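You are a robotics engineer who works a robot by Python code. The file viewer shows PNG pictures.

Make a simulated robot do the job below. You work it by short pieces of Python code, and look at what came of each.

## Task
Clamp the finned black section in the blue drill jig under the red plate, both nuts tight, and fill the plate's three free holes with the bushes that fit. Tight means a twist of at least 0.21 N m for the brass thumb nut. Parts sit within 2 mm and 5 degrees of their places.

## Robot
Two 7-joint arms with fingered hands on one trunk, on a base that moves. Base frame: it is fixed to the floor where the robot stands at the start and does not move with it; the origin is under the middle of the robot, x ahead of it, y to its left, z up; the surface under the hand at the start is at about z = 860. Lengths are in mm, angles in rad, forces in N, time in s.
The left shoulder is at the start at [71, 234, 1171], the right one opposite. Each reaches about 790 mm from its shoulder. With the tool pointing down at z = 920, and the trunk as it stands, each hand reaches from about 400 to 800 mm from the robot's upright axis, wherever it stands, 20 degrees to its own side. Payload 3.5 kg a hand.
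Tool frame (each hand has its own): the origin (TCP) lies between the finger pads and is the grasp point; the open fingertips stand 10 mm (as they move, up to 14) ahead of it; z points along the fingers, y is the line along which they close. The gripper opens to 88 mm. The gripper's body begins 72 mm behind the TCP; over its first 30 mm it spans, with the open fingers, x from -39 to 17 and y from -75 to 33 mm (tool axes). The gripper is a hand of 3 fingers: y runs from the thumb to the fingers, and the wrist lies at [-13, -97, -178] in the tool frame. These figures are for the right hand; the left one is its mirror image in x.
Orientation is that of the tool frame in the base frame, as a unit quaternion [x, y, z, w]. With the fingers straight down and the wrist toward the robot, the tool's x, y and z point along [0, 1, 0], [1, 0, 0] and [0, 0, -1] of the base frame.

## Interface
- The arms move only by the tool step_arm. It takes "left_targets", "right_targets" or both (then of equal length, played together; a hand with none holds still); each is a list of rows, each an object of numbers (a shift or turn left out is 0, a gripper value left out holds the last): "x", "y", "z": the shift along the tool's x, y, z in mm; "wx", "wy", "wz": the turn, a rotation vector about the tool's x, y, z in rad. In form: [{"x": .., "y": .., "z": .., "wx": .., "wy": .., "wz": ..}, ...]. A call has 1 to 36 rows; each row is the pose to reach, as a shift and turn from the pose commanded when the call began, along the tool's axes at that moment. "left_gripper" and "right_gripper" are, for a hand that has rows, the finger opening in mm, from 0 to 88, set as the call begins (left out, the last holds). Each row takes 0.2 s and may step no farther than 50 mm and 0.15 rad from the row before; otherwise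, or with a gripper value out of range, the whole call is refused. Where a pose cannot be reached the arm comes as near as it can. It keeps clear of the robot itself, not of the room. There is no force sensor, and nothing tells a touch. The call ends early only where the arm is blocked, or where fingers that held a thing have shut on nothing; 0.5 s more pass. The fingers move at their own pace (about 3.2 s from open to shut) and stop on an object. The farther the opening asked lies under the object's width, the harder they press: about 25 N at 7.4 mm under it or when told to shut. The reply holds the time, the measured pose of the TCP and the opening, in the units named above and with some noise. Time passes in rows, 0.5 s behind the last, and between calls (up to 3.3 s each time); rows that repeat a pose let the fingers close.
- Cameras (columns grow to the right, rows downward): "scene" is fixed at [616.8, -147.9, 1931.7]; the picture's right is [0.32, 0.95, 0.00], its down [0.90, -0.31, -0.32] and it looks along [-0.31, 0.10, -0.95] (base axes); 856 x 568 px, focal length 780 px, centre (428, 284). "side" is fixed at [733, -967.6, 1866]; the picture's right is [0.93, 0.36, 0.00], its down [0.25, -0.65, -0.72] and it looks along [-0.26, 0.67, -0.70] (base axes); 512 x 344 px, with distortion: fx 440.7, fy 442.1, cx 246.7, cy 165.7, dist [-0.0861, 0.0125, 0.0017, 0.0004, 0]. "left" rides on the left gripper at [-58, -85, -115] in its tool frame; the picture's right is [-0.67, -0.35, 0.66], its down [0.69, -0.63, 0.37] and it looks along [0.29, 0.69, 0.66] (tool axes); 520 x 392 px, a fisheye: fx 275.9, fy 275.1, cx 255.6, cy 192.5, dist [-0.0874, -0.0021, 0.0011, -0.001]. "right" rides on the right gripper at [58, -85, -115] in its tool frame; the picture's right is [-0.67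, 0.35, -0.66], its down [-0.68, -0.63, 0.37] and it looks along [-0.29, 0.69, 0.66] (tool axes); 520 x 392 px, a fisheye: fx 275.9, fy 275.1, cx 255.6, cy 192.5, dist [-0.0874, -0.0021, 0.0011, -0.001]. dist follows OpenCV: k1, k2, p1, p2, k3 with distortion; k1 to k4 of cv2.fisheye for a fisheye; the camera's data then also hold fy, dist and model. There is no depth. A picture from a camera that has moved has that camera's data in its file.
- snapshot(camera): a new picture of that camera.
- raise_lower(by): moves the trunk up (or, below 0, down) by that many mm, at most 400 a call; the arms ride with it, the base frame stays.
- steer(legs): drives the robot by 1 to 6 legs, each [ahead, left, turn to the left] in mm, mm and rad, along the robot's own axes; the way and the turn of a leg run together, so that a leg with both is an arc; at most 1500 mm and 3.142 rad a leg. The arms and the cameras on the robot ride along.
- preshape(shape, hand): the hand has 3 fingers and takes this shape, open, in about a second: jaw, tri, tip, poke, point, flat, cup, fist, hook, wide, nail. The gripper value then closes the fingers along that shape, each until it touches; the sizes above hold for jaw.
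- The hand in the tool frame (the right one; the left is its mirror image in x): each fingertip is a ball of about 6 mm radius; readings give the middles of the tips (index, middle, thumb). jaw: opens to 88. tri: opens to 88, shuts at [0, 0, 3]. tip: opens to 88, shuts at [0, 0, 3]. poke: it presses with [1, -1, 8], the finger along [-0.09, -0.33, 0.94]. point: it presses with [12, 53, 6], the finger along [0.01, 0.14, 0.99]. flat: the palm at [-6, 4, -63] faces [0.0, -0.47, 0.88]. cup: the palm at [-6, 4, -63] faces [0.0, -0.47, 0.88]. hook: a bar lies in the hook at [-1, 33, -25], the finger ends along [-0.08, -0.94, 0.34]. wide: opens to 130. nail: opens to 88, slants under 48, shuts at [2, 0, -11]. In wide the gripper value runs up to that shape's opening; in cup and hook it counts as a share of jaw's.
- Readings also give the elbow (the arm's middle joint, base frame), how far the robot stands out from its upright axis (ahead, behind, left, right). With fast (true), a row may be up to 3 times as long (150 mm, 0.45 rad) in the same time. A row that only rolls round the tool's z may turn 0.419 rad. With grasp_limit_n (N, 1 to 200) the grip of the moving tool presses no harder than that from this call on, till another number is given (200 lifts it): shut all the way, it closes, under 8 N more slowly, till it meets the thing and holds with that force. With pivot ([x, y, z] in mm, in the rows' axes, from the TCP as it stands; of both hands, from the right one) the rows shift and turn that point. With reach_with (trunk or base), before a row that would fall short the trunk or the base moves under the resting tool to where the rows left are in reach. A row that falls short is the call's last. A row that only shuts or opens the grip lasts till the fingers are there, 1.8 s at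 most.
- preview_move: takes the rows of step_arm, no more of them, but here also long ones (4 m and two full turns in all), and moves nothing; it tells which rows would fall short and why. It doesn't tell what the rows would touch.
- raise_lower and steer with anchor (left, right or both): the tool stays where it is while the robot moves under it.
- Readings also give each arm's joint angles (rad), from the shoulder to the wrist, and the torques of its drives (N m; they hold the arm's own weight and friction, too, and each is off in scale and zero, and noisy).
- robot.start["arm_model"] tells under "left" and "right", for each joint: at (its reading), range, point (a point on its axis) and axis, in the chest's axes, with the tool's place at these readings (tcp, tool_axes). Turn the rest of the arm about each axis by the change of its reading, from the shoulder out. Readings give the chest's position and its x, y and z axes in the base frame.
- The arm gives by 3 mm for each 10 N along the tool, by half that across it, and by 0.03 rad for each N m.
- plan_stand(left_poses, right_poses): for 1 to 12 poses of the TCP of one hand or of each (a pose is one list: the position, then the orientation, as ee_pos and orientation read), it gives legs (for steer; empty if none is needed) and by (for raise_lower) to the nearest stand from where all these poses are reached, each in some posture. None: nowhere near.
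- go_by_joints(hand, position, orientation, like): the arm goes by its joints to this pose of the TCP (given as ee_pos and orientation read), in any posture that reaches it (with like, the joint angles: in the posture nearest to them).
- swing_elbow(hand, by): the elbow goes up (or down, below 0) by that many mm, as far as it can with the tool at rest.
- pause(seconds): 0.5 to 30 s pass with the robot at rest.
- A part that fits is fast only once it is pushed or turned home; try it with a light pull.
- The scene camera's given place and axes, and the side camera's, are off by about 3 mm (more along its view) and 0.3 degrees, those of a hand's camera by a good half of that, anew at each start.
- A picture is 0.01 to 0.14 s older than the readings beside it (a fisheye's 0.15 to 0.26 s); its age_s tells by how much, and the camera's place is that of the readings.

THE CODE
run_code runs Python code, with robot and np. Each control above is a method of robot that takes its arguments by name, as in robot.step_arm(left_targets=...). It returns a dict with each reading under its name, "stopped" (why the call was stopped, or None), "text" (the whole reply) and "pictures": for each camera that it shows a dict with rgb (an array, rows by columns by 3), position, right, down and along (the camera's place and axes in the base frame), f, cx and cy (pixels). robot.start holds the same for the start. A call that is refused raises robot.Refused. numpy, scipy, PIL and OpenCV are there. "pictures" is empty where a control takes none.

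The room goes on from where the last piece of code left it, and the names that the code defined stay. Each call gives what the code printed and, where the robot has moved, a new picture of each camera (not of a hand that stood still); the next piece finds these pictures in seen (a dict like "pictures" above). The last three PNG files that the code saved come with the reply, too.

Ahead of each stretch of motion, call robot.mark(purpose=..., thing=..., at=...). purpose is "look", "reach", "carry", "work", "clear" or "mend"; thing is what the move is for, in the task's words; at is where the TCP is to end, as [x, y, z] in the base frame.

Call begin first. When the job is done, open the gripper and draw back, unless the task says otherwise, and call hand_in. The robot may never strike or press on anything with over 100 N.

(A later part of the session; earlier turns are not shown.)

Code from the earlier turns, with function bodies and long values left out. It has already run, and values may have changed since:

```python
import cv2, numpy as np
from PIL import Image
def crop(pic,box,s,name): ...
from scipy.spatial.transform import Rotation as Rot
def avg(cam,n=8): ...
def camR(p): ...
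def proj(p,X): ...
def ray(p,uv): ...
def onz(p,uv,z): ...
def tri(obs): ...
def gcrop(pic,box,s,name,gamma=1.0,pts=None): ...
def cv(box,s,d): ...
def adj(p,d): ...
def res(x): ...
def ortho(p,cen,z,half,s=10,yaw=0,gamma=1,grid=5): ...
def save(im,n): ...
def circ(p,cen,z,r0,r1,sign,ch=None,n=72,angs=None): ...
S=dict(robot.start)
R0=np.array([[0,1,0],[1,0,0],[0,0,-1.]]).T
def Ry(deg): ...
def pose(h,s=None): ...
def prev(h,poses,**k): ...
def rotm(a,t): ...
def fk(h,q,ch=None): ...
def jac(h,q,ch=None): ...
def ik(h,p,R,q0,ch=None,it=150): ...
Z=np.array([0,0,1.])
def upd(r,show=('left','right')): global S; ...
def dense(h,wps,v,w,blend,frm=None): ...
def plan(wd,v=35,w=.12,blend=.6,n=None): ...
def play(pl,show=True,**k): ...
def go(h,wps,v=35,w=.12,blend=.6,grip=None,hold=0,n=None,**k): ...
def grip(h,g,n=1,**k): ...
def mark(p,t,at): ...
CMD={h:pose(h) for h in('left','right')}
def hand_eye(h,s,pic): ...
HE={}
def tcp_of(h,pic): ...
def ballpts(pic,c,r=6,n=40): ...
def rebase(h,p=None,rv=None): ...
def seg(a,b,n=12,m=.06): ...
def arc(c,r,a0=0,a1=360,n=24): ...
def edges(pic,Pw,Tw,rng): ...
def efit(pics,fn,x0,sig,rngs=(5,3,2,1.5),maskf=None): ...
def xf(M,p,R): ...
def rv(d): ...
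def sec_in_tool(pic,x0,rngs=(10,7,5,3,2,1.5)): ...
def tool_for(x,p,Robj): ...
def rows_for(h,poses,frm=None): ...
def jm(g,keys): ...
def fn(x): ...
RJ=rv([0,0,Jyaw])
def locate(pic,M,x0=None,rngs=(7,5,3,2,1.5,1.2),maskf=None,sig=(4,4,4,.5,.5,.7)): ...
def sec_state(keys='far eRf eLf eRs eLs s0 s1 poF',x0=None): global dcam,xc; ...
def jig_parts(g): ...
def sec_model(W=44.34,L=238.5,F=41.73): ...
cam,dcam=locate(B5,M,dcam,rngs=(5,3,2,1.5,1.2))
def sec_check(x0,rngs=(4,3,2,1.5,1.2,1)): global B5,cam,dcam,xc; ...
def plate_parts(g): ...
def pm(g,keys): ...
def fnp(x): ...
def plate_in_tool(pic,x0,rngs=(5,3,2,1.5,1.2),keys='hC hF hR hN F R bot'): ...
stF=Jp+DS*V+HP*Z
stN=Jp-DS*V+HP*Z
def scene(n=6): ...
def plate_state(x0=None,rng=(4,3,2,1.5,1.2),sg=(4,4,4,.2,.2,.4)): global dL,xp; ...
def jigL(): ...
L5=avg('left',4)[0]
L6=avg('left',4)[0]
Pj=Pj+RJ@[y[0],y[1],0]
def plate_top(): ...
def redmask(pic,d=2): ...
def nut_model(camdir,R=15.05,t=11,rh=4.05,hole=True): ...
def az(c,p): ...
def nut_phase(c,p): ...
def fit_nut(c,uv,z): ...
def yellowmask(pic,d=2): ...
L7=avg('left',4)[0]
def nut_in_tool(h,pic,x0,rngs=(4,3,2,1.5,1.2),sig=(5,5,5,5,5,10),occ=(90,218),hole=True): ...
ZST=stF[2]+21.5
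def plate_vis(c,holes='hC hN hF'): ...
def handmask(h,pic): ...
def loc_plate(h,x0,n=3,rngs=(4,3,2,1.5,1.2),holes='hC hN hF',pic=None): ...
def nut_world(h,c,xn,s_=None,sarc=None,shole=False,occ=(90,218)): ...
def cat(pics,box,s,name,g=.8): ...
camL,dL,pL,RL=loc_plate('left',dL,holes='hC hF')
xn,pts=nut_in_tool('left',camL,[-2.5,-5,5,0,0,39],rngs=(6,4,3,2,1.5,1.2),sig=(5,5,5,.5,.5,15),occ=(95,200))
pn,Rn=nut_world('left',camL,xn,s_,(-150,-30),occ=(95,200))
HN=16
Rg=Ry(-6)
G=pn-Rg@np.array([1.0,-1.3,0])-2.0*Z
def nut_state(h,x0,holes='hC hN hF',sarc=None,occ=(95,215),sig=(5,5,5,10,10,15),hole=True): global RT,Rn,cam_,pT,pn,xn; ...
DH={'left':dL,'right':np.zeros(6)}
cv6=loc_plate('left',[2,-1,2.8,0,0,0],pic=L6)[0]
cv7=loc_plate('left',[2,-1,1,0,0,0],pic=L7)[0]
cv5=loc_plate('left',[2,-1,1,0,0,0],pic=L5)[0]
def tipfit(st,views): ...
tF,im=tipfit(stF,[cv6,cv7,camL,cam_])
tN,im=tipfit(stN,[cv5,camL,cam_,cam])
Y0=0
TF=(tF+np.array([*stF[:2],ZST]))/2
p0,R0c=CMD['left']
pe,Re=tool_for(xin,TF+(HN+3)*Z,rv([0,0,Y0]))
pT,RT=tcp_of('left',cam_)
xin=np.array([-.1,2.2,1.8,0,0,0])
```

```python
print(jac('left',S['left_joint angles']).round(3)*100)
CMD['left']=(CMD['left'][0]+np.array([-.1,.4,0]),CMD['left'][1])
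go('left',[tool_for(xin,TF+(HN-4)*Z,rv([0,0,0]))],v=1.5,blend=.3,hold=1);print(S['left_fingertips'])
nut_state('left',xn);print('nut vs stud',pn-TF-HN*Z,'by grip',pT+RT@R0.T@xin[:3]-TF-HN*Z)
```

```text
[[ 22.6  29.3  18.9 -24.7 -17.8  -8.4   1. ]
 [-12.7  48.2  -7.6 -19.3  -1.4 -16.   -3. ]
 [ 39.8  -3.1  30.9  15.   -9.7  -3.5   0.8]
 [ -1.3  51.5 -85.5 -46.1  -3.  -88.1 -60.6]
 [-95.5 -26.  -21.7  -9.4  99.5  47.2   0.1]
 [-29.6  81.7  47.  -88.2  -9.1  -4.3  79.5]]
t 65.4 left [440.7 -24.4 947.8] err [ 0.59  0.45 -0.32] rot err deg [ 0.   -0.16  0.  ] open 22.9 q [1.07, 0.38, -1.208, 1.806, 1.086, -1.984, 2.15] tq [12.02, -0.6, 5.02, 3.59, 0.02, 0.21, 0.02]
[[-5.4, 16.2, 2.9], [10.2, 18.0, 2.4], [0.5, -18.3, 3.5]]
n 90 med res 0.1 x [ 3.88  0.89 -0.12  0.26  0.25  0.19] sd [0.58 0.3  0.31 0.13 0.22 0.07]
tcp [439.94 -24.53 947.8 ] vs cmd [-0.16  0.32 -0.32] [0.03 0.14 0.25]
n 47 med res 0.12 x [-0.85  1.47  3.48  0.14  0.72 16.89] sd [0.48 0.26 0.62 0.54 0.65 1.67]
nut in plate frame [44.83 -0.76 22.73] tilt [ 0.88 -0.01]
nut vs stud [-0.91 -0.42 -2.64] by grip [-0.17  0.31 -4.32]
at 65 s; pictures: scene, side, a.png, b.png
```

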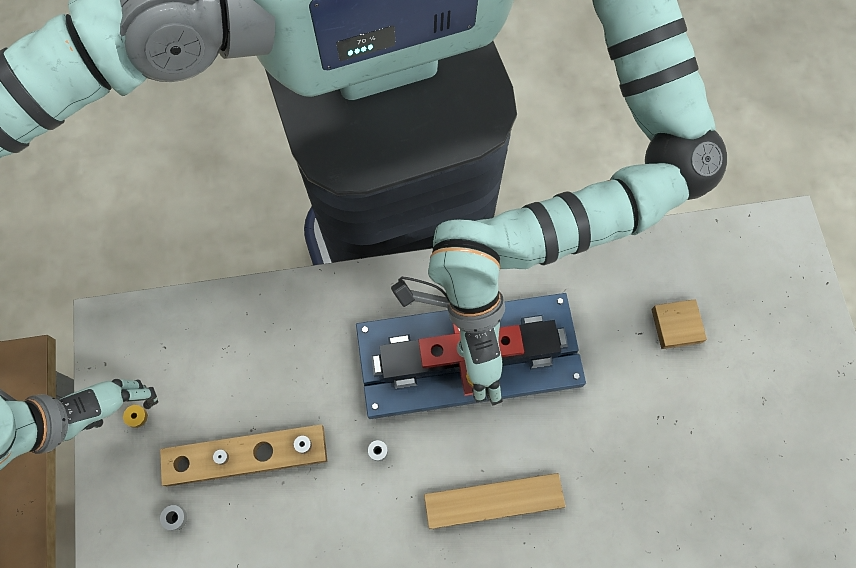

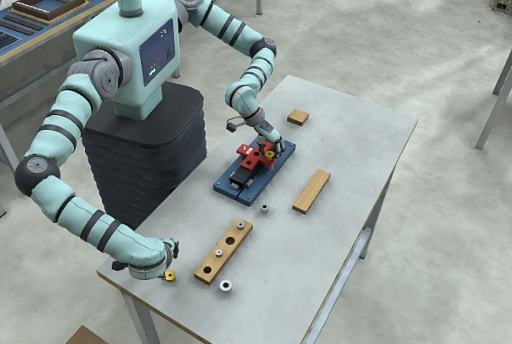

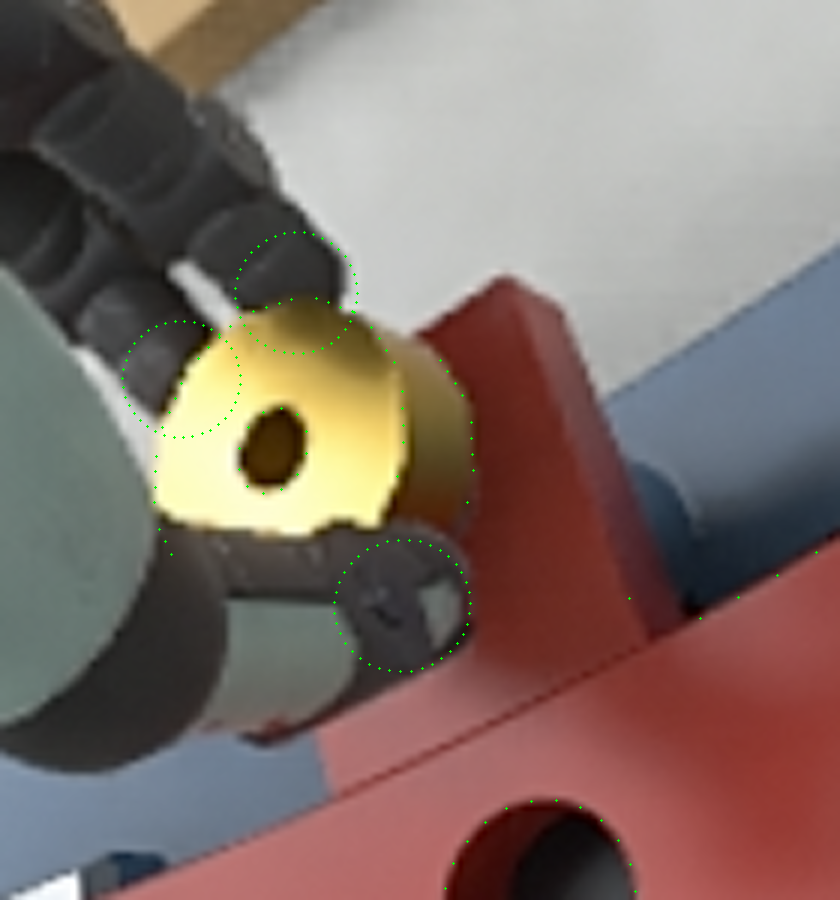

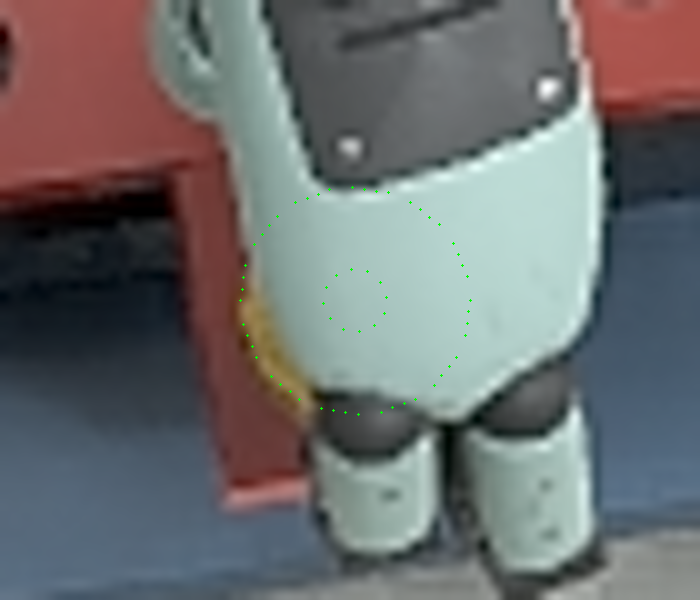

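```python
def ease(n,e=1.0):
    v=np.minimum(1,np.minimum(np.arange(n)+1,n-np.arange(n))/(e+1));return np.cumsum(v)/v.sum()
def stroke_rows(T,xin,y0,y1,z0,z1,step):
    n=int(np.ceil(abs(np.radians(y1-y0))/step))+1
    return [tool_for(xin,T+(HN+z0+(z1-z0)*t)*Z,rv([0,0,y0+(y1-y0)*t])) for t in ease(n)]
rows=stroke_rows(TF,xin,0,-170,-4,-4.6,.145)
print(len(rows),prev('left',rows)['text'])
mark('work','brass thumb nut',rows[-1][0])
play({'left':rows});print(S['left_fingertips'])
nut_state('left',xn);print('nut vs stud',pn-TF-HN*Z,'by grip',pT+RT@R0.T@xin[:3]-TF-HN*Z)
```

```text
22 every row is in reach
left fingertips at the last pose, as now bent (base frame): [[421.0, -17.0, 944.0], [423.0, -33.0, 944.0], [457.0, -17.0, 944.0]]
t 70.2 left [441.1 -18.8 946.7] err [ 1.57  1.7  -0.82] rot err deg [-0.09  0.07  0.14] open 21.1 q [1.358, 0.145, -1.213, 0.759, 2.621, -2.183, -1.332] tq [17.2, -0.98, 5.17, 2.55, 1.4, 1.19, -0.23]
[[-5.1, 15.9, 3.1], [8.8, 17.0, 2.9], [-1.2, -18.3, 3.5]]
n 16 med res 0.42 x [13.29  1.82  7.57  0.23  0.21  0.11] sd [1.3  1.04 1.57 0.28 0.3  0.29]
tcp [454.24 -15.49 953.63] vs cmd [14.71  5.01  6.1 ] [0.13 0.25 0.34]
n 42 med res 0.09 x [-0.22  2.95  1.26  0.46  0.65 33.84] sd [0.43 0.25 0.58 0.56 0.93 1.51]
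nut in plate frame [59.63  6.71 26.32] tilt [-0.49  0.12]
nut vs stud [14.98  4.29  0.95] by grip [14.73  5.01  1.49]
at 70 s; pictures: scene, left, side, a.png, b.png
```

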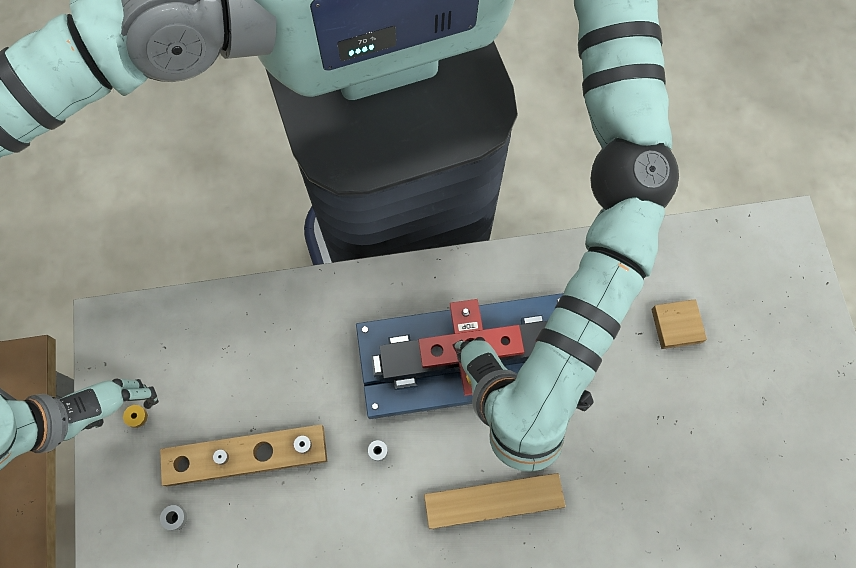

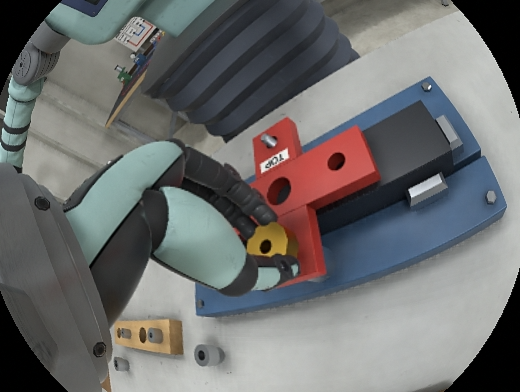

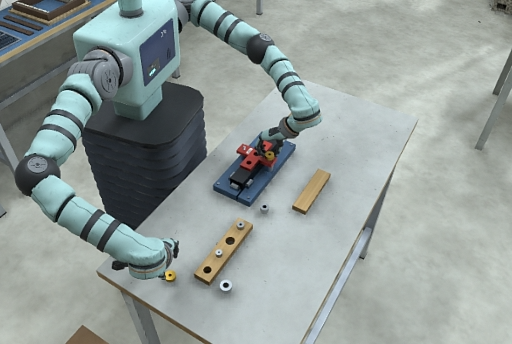

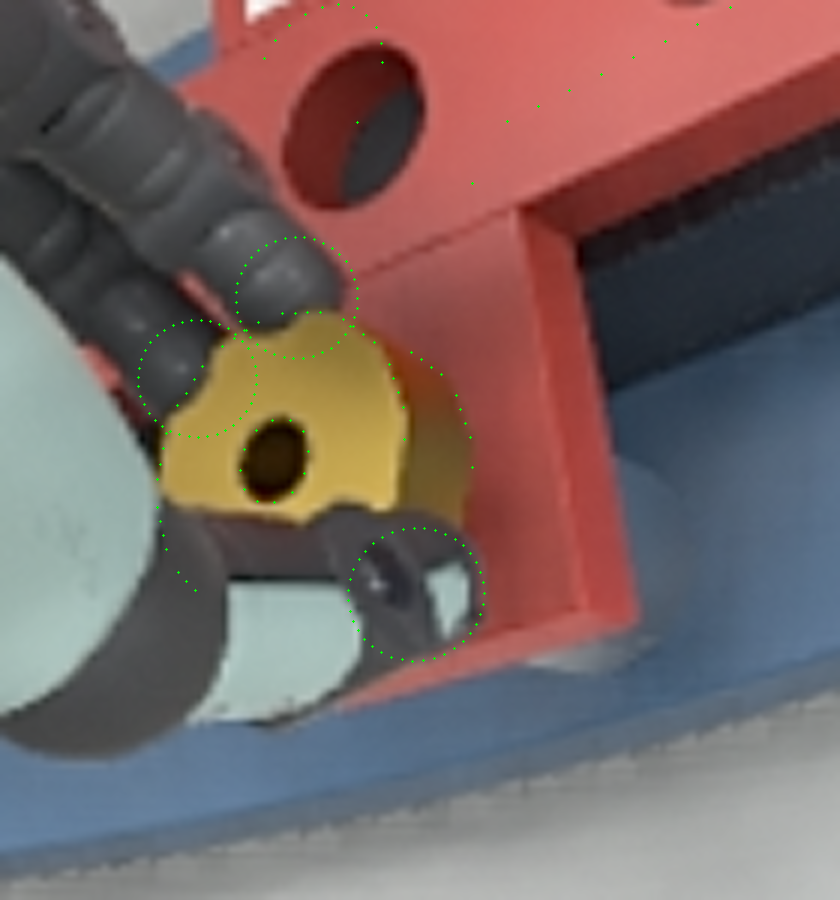

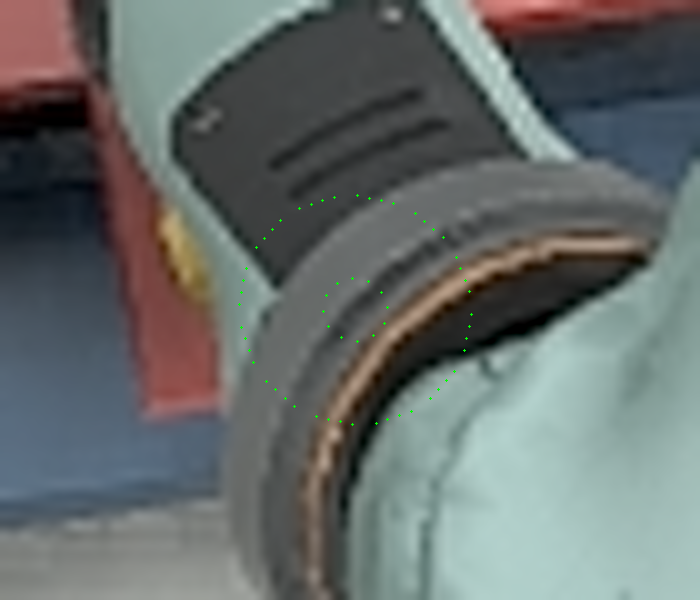

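```python
def loc_plate(h,x0=None,n=3,rngs=(5,4,3,2,1.5,1.2),holes='hC hN hF',pic=None):
    pic=dict(pic or avg(h,n)[0]);R=camR(pic)@HE[h][1].T
    pic['position']=CMD[h][0]+R@HE[h][0]
    M=plate_vis(pic,holes)
    c,d=locate(pic,M,None,rngs,maskf=handmask(h,pic),sig=(4,4,4,.3,.3,.3))
    c['pts']=proj(c,M[:,:3]);c['pts']=c['pts'][handmask(h,pic)(c['pts'])]
    p,R=tcp_of(h,c);print('tcp',p,'vs cmd',p-CMD[h][0],np.degrees(Rot.from_matrix(R@CMD[h][1].T).as_rotvec()))
    return c,d,p,R
def on_axis(c,p,T):
    d=p-c['position'];t=((T-c['position'])[:2]@d[:2])/(d[:2]@d[:2]);q=c['position']+t*d;return q-T-HN*Z
nut_state('left',[0,2.5,1.5,0,0,30]);print('nut vs stud',pn-TF-HN*Z,'on axis',on_axis(cam_,pn,TF))
gcrop(avg('right',8)[0],(350,85,420,150),14,'c.png',.7)
gcrop(avg('side',6)[0],(235,125,295,180),16,'b.png',.8)
print(jac('left',S['left_joint angles']).round(3)*100)
```

```text
n 69 med res 0.09 x [-1.62  2.95 -0.88 -0.35  0.22  1.32] sd [0.26 0.56 0.83 0.18 0.2  0.13]
tcp [439.13 -19.89 947.36] vs cmd [-0.4   0.6  -0.16] [-0.45  0.26  1.55]
n 48 med res 0.11 x [-0.03  3.07  1.06  0.6   0.76 34.  ] sd [0.39 0.23 0.54 0.57 0.86 1.43]
nut in plate frame [45.47 -0.46 19.88] tilt [-0.76  0.77]
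nut vs stud [-0.22 -0.24 -5.49] on axis [-0.    0.   -5.13]
[[ 23.   32.5   4.6 -17.5 -13.2  -2.   -1.5]
 [-12.6  44.3 -18.5 -17.1 -13.  -16.    2.7]
 [ 39.8   4.9  20.8   6.6   7.5   1.5   0.8]
 [ -1.4  25.4 -95.3 -29.5 -64.8 -40.5  58.9]
 [-95.5 -28.9   8.6  -6.4  74.7  13.6  10.8]
 [-29.5  92.3  28.9 -95.3  15.1  90.4  80.1]]
at 70 s; pictures: a.png, c.png, b.png
```

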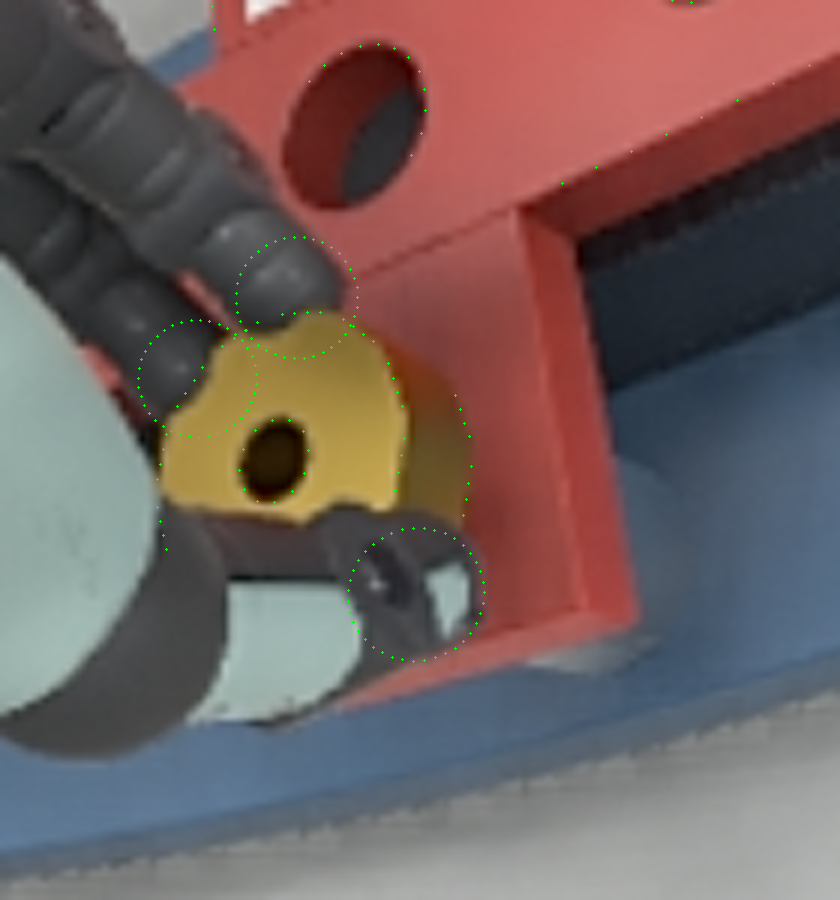

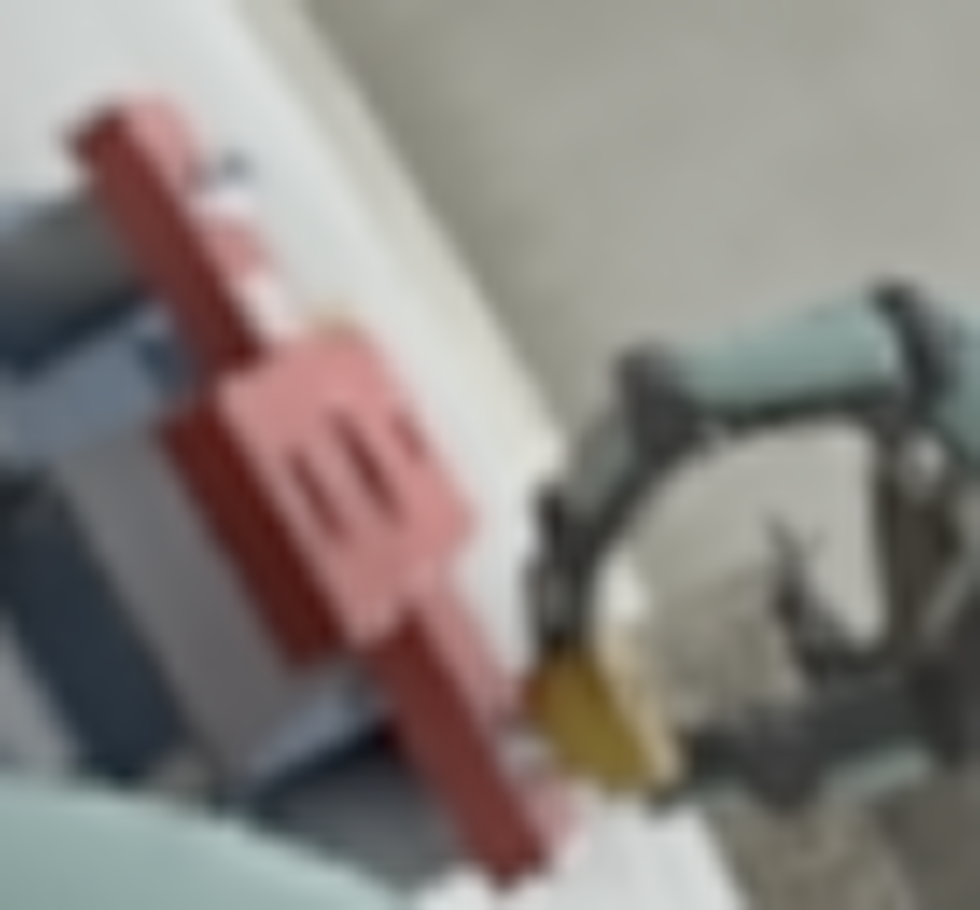

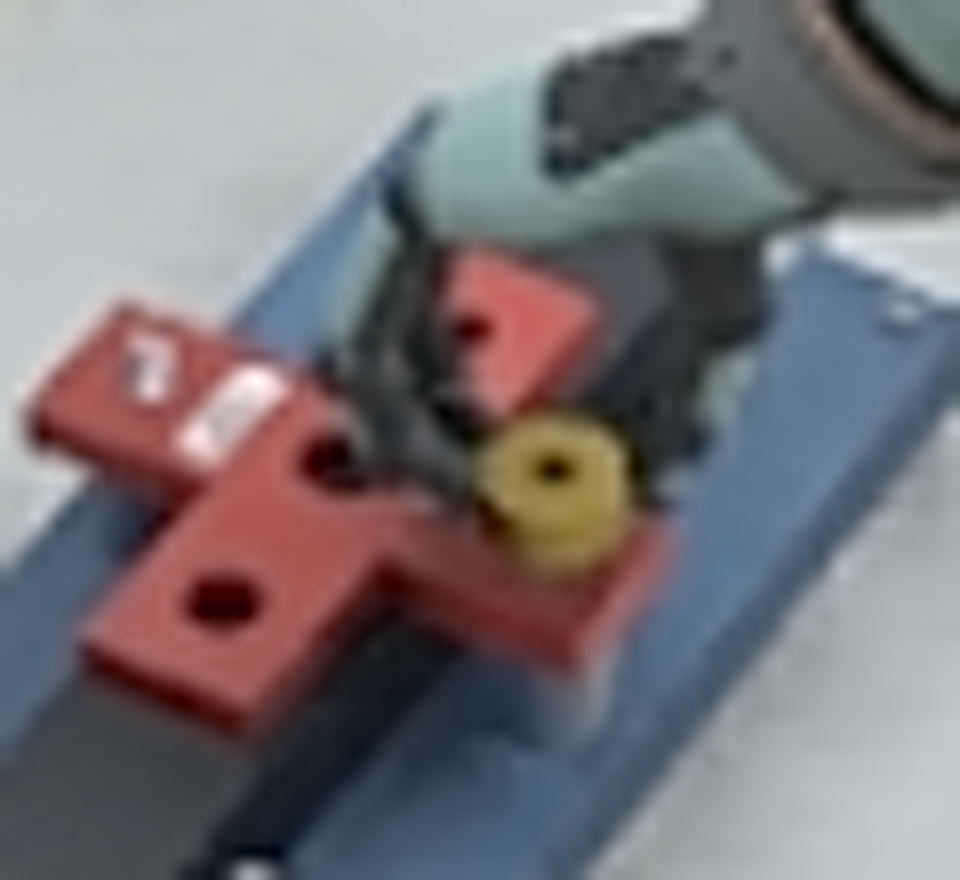

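```python
grip('left',41,1)
nut_state('left',xn,sig=(5,5,5,1,1,15),occ=(95,200));print('nut vs stud',pn-TF-HN*Z,'on axis',on_axis(cam_,pn,TF),'phase',np.degrees(np.arctan2(Rn[1,0],Rn[0,0]))%30)
```

```text
t 71.6 left [440.4 -21.4 946.4] err [ 0.87 -0.9  -1.12] rot err deg [ 0.16  0.01 -0.02] open 40.7 q [1.358, 0.141, -1.211, 0.759, 2.62, -2.185, -1.328] tq [15.26, 2.09, 3.69, 1.56, 0.35, 0.03, 0.0]
[[-4.5, 26.7, 2.2], [9.4, 26.9, 3.1], [-0.2, -28.4, 2.5]]
n 72 med res 0.09 x [-1.35 -1.59  0.29 -0.06 -0.07  0.01] sd [0.24 0.48 0.69 0.15 0.16 0.1 ]
tcp [438.34 -22.22 947.8 ] vs cmd [-1.18 -1.73  0.28] [ 0.18 -0.04  0.11]
n 55 med res 0.1 x [-1.55  0.72  1.28  1.01  0.36 34.44] sd [0.28 0.17 0.39 0.42 0.44 1.15]
nut in plate frame [45.64 -0.21 20.52] tilt [-0.7   0.64]
nut vs stud [-0.01 -0.02 -4.85] on axis [ 0.   -0.   -4.82] phase 14.547709208100741
at 72 s; pictures: scene, left, side, a.png, b.png
```

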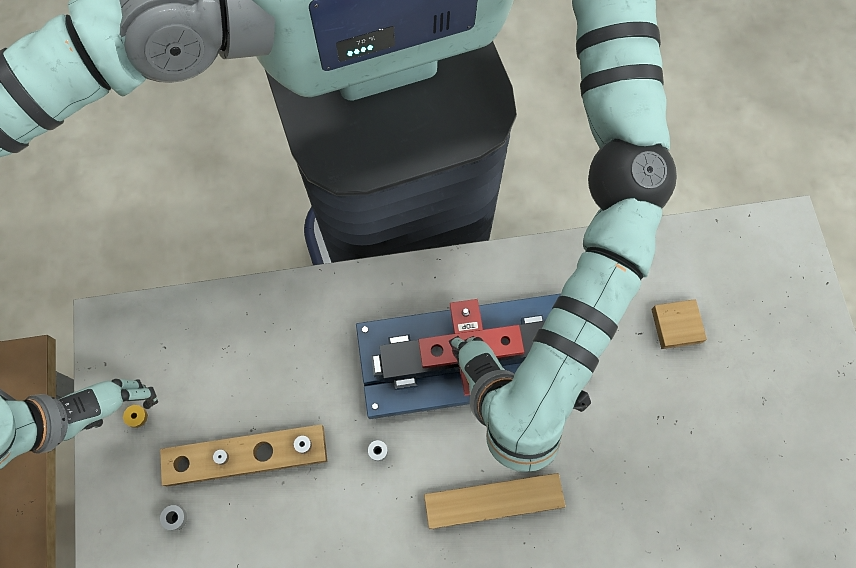

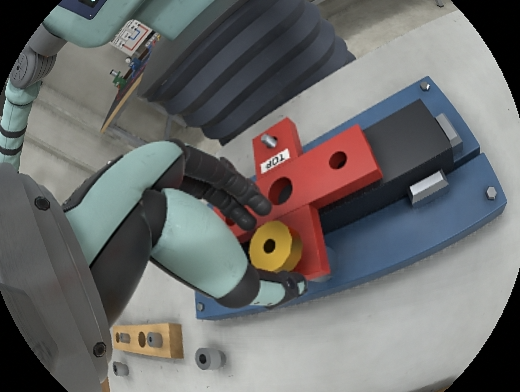

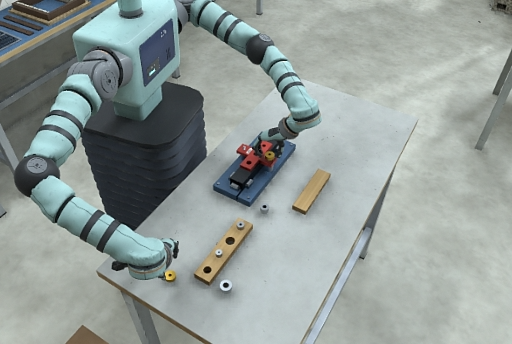

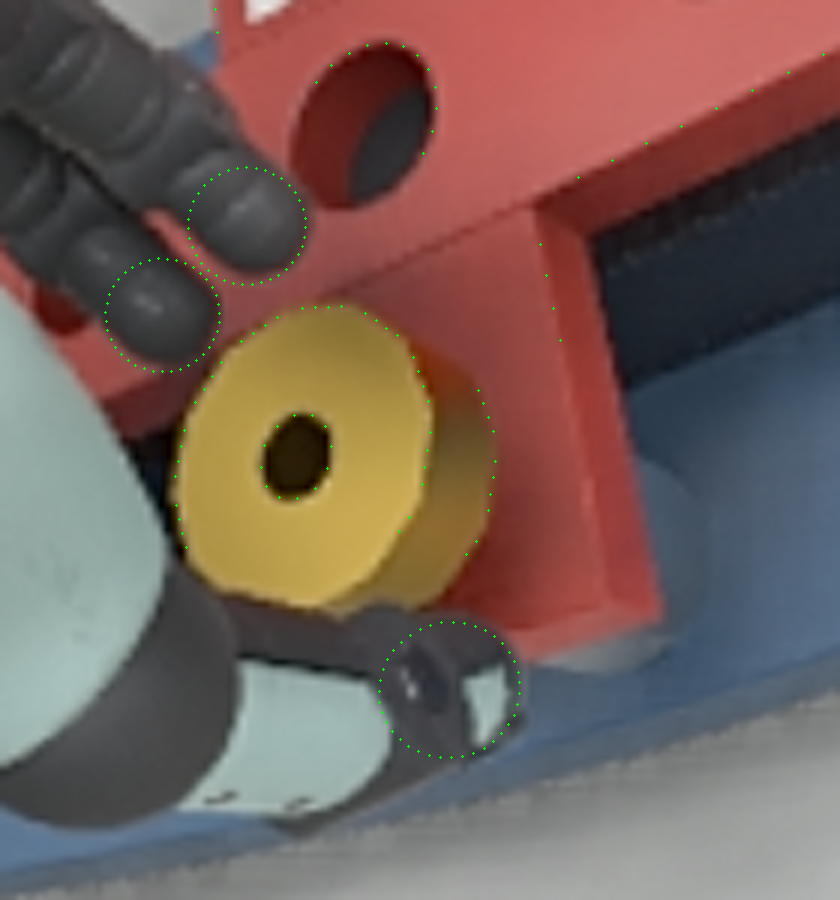

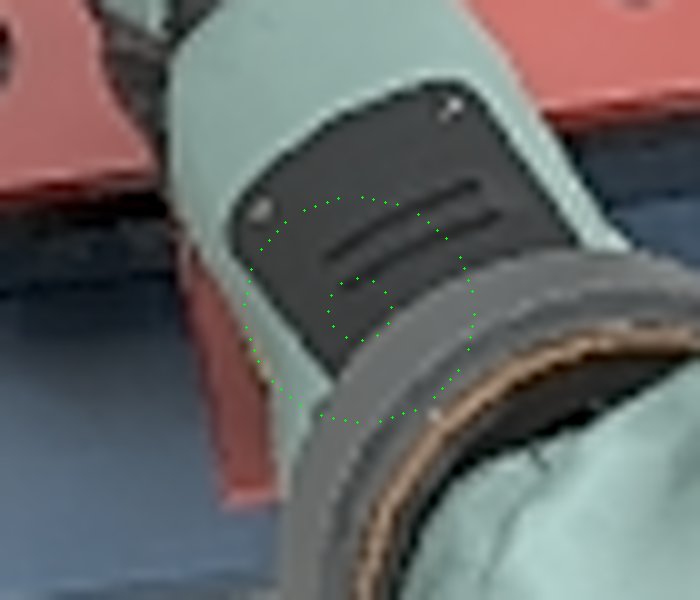

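```python
HE['left']=(HE['left'][0]+np.array([.81,.67,0]),HE['left'][1])
pT,RT=tcp_of('left',cam_);xin=np.array([.55,2.9,2.2,0,0,0]);CMD['left']=(pT,CMD['left'][1])
def nut_now(h,T,ph=None,occ=(95,215)):
    global zN,phN
    x0=np.array([*xin[:3],0,0,15 if ph is None else ph])
    nut_state(h,x0,sig=(5,5,5,1,1,15),occ=occ);zN=on_axis(cam_,pn,T)[2];phN=np.degrees(np.arctan2(Rn[1,0],Rn[0,0]))%30
    print('nut vs stud',pn-T-HN*Z,'z on axis',round(zN,2),'phase',round(phN,1),S[h+'_fingertips'])
rows=stroke_rows(TF,xin,-170,0,-4.85,-4.85,.28)
try:
    play({'left':rows});FASTOK=True
except robot.Refused as e:
    print(e);FASTOK=False
    play({'left':rows+[rows[-1]]},fast=True)
nut_now('left',TF,occ=(95,200))
```

```text
t 74.5 left [439.8 -24.5 945.5] err [ 0.34  1.05 -1.37] rot err deg [-0.08 -0.41  0.16] open 40.7 q [1.124, 0.401, -1.269, 1.806, 1.103, -1.936, 2.187] tq [12.7, 0.79, 5.07, 2.2, -0.23, -0.18, -0.06]
n 91 med res 0.1 x [ 0.02  1.46  0.46 -0.07  0.62 -0.94] sd [0.56 0.29 0.3  0.13 0.22 0.07]
tcp [439.13 -25.59 946.37] vs cmd [-0.33 -0.04 -0.51] [-0.22  0.24 -0.74]
n 46 med res 0.09 x [ 1.61  3.31  1.53  0.48 -0.84 15.22] sd [0.35 0.2  0.47 0.48 0.56 1.44]
nut in plate frame [46.35  0.3  19.33] tilt [-0.55 -0.36]
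nut vs stud [ 0.78  0.36 -6.04] z on axis -5.1 phase 14.5 [[-4.5, 26.7, 2.2], [9.4, 26.9, 3.1], [-0.5, -26.2, 2.6]]
at 74 s; pictures: scene, left, side, a.png, b.png
```

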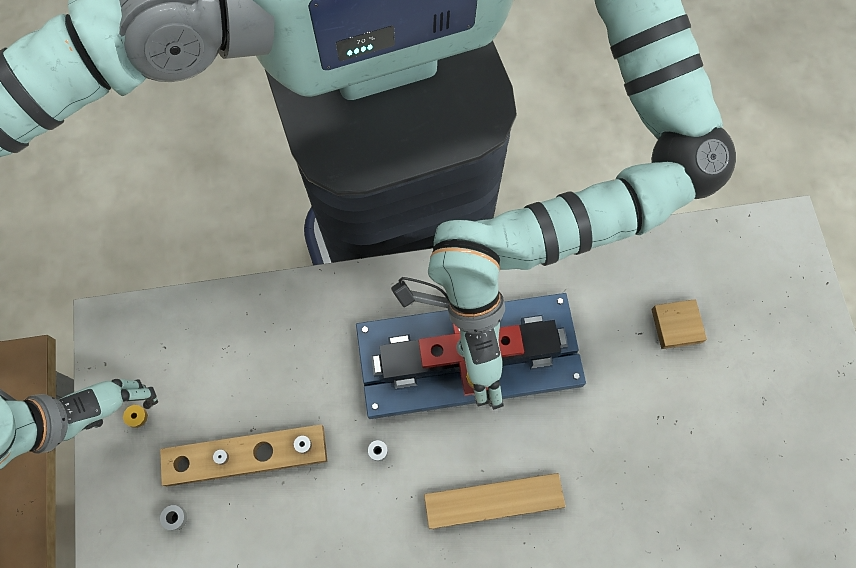

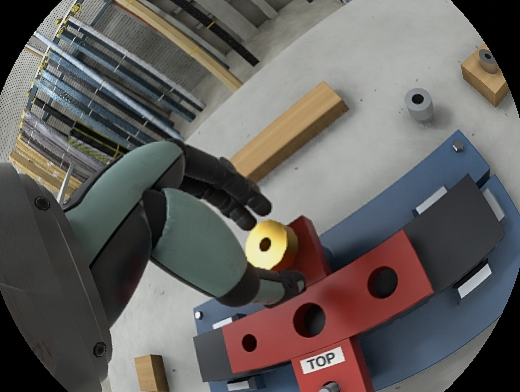

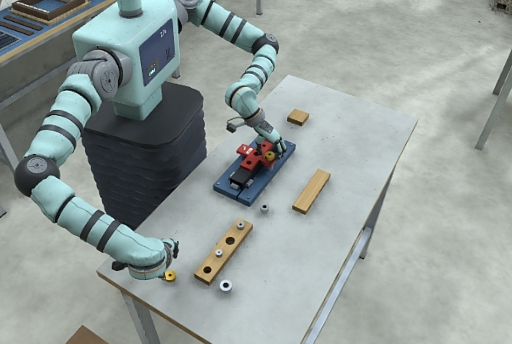

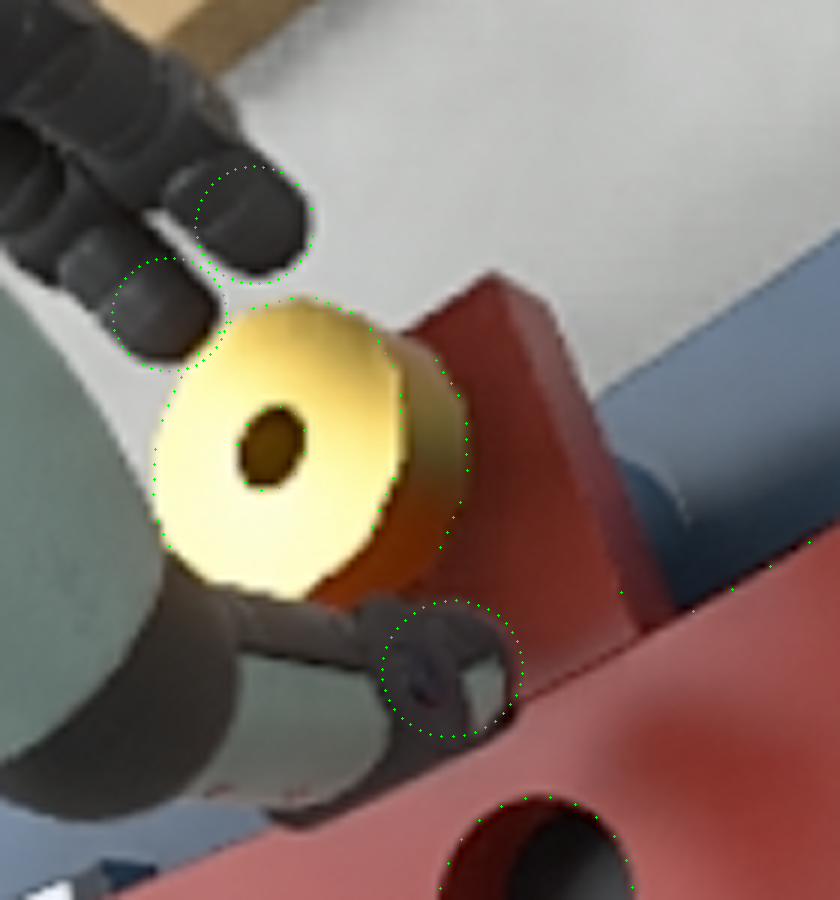

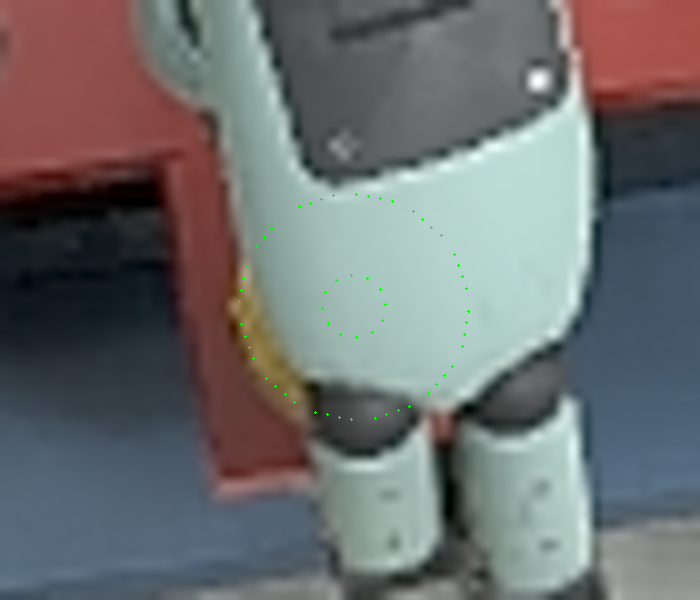

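```python
rows=stroke_rows(TF,xin,0,-170,-4.85,-6.1,.2)
mark('work','brass thumb nut',rows[-1][0])
play({'left':[CMD['left']]*3+rows},left_gripper=0,grasp_limit_n=9);print(S['left_fingertips'])
Lh=avg('left',2)[0];gcrop(Lh,(220,170,360,320),6,'c.png',.8)
grip('left',41,1)
nut_now('left',TF,occ=(95,200))
```

```text
t 80.0 left [439.4 -18.5 943.8] err [-0.65  1.2  -1.82] rot err deg [-0.16 -0.01 -0.1 ] open 22.5 q [1.367, 0.145, -1.246, 0.745, 2.637, -2.162, -1.365] tq [15.56, 3.22, 3.33, 0.49, -0.21, -0.16, -0.06]
[[-4.6, 16.1, 2.9], [8.6, 17.4, 2.7], [-0.7, -18.7, 1.3]]
t 81.3 left [442.  -18.3 946.1] err [1.95 1.4  0.48] rot err deg [-0.15 -0.18 -0.02] open 38.6 q [1.367, 0.145, -1.246, 0.747, 2.635, -2.159, -1.365] tq [15.32, 2.28, 3.71, 1.2, 0.35, 0.01, -0.01]
[[-6.4, 26.2, 4.1], [8.6, 26.2, 4.4], [0.5, -27.6, 2.5]]
n 70 med res 0.1 x [ 0.54  0.92 -0.84 -0.04  0.13  0.14] sd [0.24 0.49 0.78 0.15 0.18 0.12]
tcp [440.5  -19.03 945.  ] vs cmd [ 0.45  0.66 -0.63] [-0.07  0.08  0.27]
n 56 med res 0.09 x [ 1.63  3.53  2.57 -0.02 -0.47 12.78] sd [0.33 0.19 0.44 0.45 0.45 1.21]
nut in plate frame [45.2  -0.42 19.02] tilt [0.51 0.23]
nut vs stud [-0.48 -0.15 -6.35] z on axis -5.87 phase 23.0 [[-6.4, 26.2, 4.1], [8.6, 26.2, 4.4], [0.5, -27.6, 2.5]]
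at 81 s; pictures: scene, left, side, c.png, a.png, b.png
```

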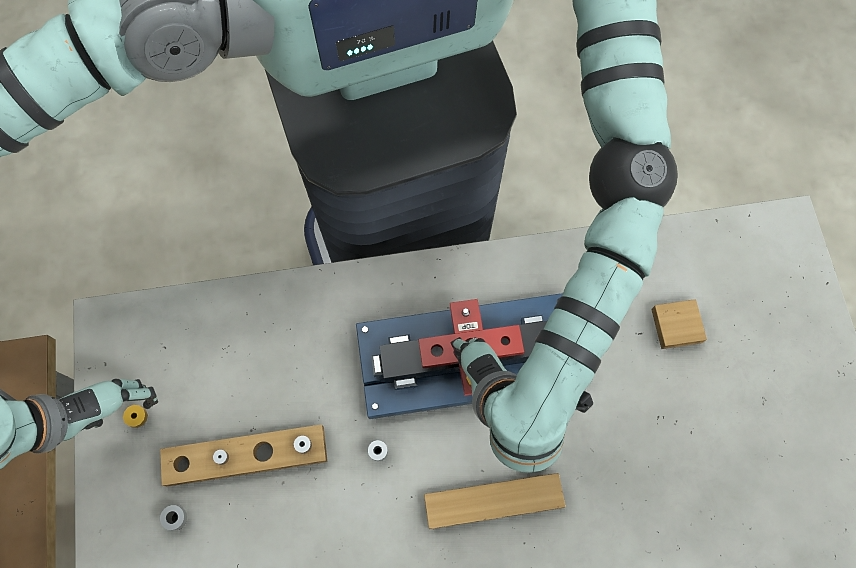

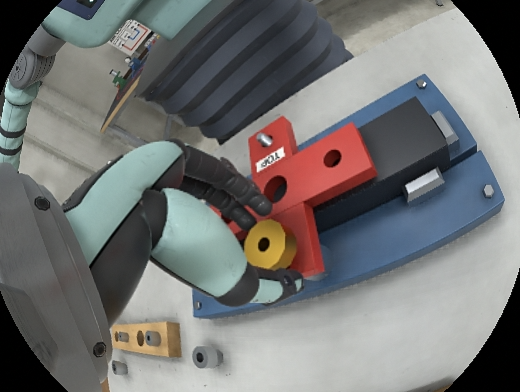

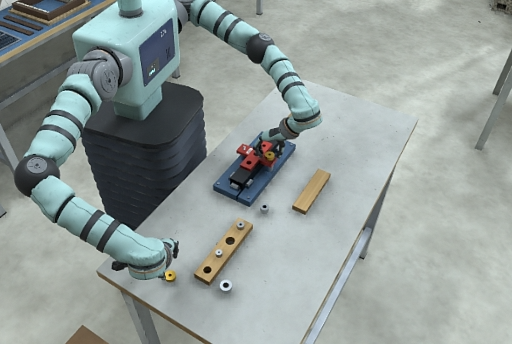

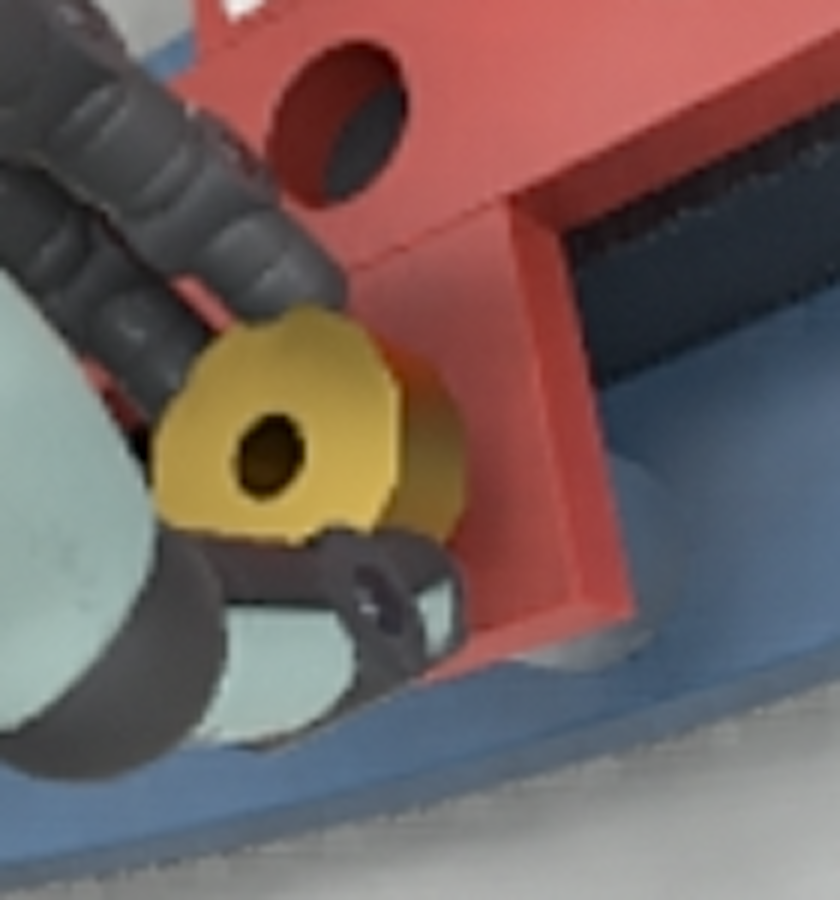

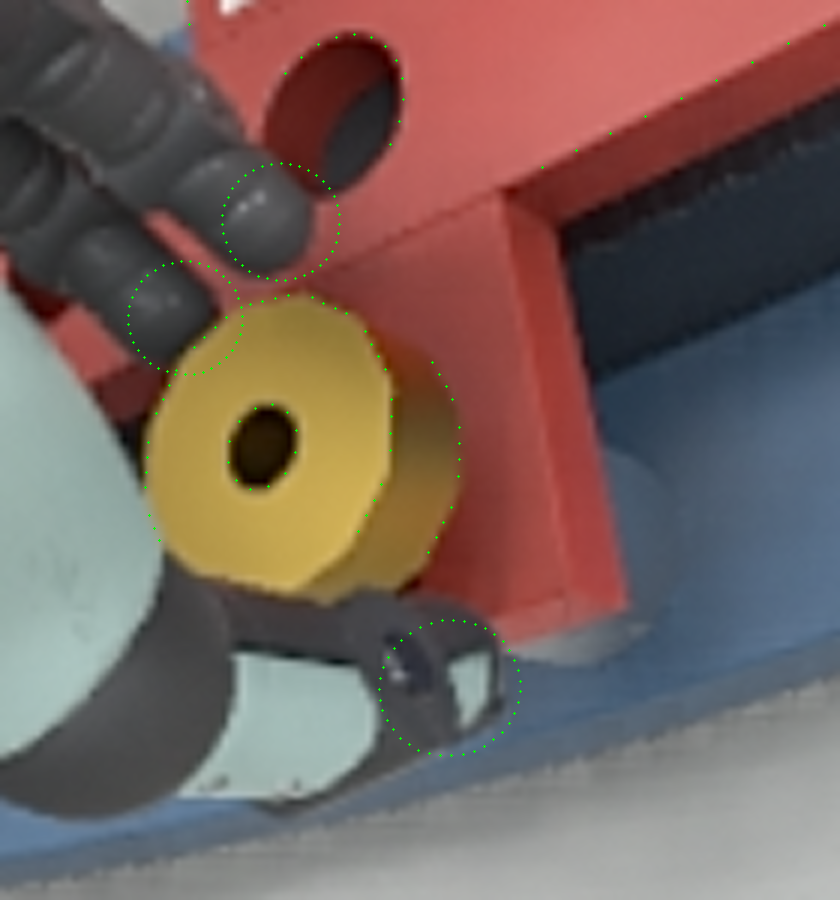

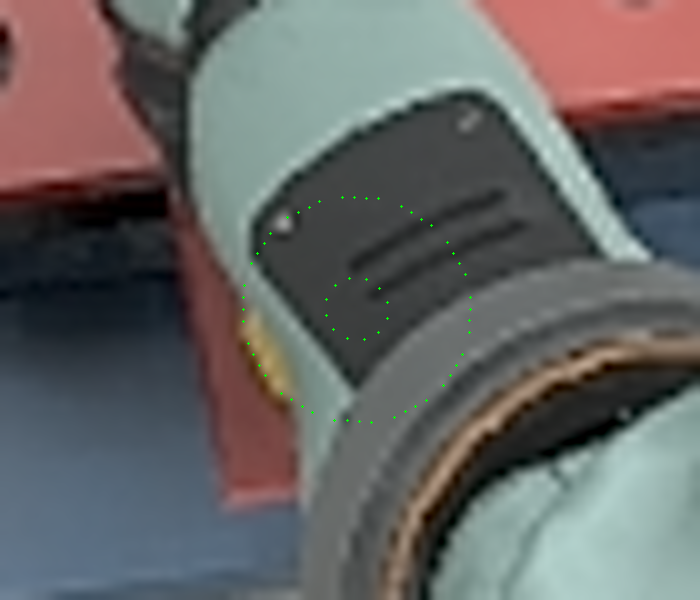

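```python
xin=np.array([.15,2.7,2.2,0,0,0])
def back(h,T,y1,y0,z,opened=False):
    rows=stroke_rows(T,xin,y1,y0,z,z,.3)
    play({h:([] if opened else [CMD[h]]*2)+rows},**{h+'_gripper':41})
def fwd(h,T,y0,y1,z0,z1,N=9,step=.2):
    rows=stroke_rows(T,xin,y0,y1,z0,z1,step)
    play({h:[CMD[h]]*3+rows},grasp_limit_n=N,**{h+'_gripper':0});print(S[h+'_fingertips'])
z=-5.9;ph=phN
back('left',TF,-170,0,z,True)
for k in range(2):
    fwd('left',TF,0,-170,z,z-1.05);z-=1.05
    back('left',TF,-170,0,z)
    nut_now('left',TF,(ph-170)%30,occ=(95,200))
    slip=(phN-(ph-170)+15)%30-15;ph=phN;print('== slip',slip,'z',zN,z)
    if abs(slip)>7: break
```

```text
t 84.1 left [439.3 -25.1 946.2] err [-0.56  0.25  0.38] rot err deg [ 0.   -0.16 -0.16] open 39.1 q [1.199, 0.422, -1.347, 1.803, 1.131, -1.871, 2.222] tq [12.55, 1.08, 5.46, 1.88, -0.21, -0.19, -0.04]
t 89.2 left [439.3 -20.1 942.6] err [-0.39 -0.14 -2.17] rot err deg [ 0.06  0.25 -0.02] open 22.0 q [1.381, 0.148, -1.286, 0.747, 2.667, -2.142, -1.382] tq [14.2, 3.16, 2.49, 0.65, -0.01, -0.56, 0.05]
[[-4.7, 16.2, 3.8], [8.4, 17.1, 3.1], [1.4, -19.5, 1.7]]
t 93.3 left [440.3 -25.1 943.2] err [ 0.44  0.25 -1.57] rot err deg [-0.16  0.    0.24] open 40.1 q [1.157, 0.414, -1.306, 1.805, 1.119, -1.904, 2.206] tq [12.79, 0.98, 5.27, 2.0, -0.23, -0.15, -0.01]
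n 91 med res 0.09 x [-1.34  2.22  0.07 -0.09  0.26 -1.6 ] sd [0.54 0.29 0.29 0.13 0.21 0.07]
tcp [439.51 -25.62 944.39] vs cmd [-0.35 -0.28 -0.39] [-0.38  0.22 -1.48]
n 45 med res 0.11 x [ 1.65  3.57  1.7   0.24 -0.86  6.1 ] sd [0.47 0.27 0.65 0.54 0.66 1.56]
nut in plate frame [46.77  0.59 17.5 ] tilt [-0.66  0.05]
nut vs stud [ 1.25  0.56 -7.87] z on axis -6.37 phase 4.6 [[-5.5, 26.4, 4.2], [8.9, 25.8, 3.0], [-0.4, -27.1, 2.9]]
== slip 1.5817875816549645 z -6.369160419802938 -6.95
t 98.3 left [439.6 -18.8 942.2] err [-0.09  1.16 -1.52] rot err deg [0.15 0.18 0.14] open 22.7 q [1.372, 0.141, -1.267, 0.737, 2.649, -2.152, -1.375] tq [16.7, 1.28, 4.29, 1.47, 0.63, 0.52, -0.11]
[[-6.1, 14.9, 3.6], [9.0, 17.7, 3.0], [0.8, -17.6, 2.2]]
t 102.4 left [439.7 -24.1 942.7] err [-0.16  1.25 -1.02] rot err deg [-0.08 -0.08  0.16] open 40.0 q [1.108, 0.394, -1.255, 1.801, 1.098, -1.944, 2.175] tq [12.67, 0.63, 5.02, 2.23, -0.23, -0.19, -0.05]
n 89 med res 0.1 x [ 0.27  0.57  0.85 -0.11  0.37 -0.27] sd [0.58 0.29 0.32 0.13 0.23 0.08]
tcp [439.65 -25.4  943.94] vs cmd [-0.21 -0.05  0.21] [-0.21  0.28  0.02]
n 48 med res 0.11 x [ 1.04  2.94  2.38  1.06 -0.22 25.04] sd [0.32 0.19 0.43 0.47 0.54 1.31]
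nut in plate frame [46.29  0.13 17.75] tilt [ 0.22 -0.83]
nut vs stud [ 0.69  0.2  -7.62] z on axis -6.87 phase 25.1 [[-4.5, 26.4, 4.6], [8.9, 26.1, 3.1], [-0.1, -27.2, 2.3]]
== slip 10.425823199534022 z -6.868692394194795 -8.0
at 102 s; pictures: scene, left, side, a.png, b.png
```

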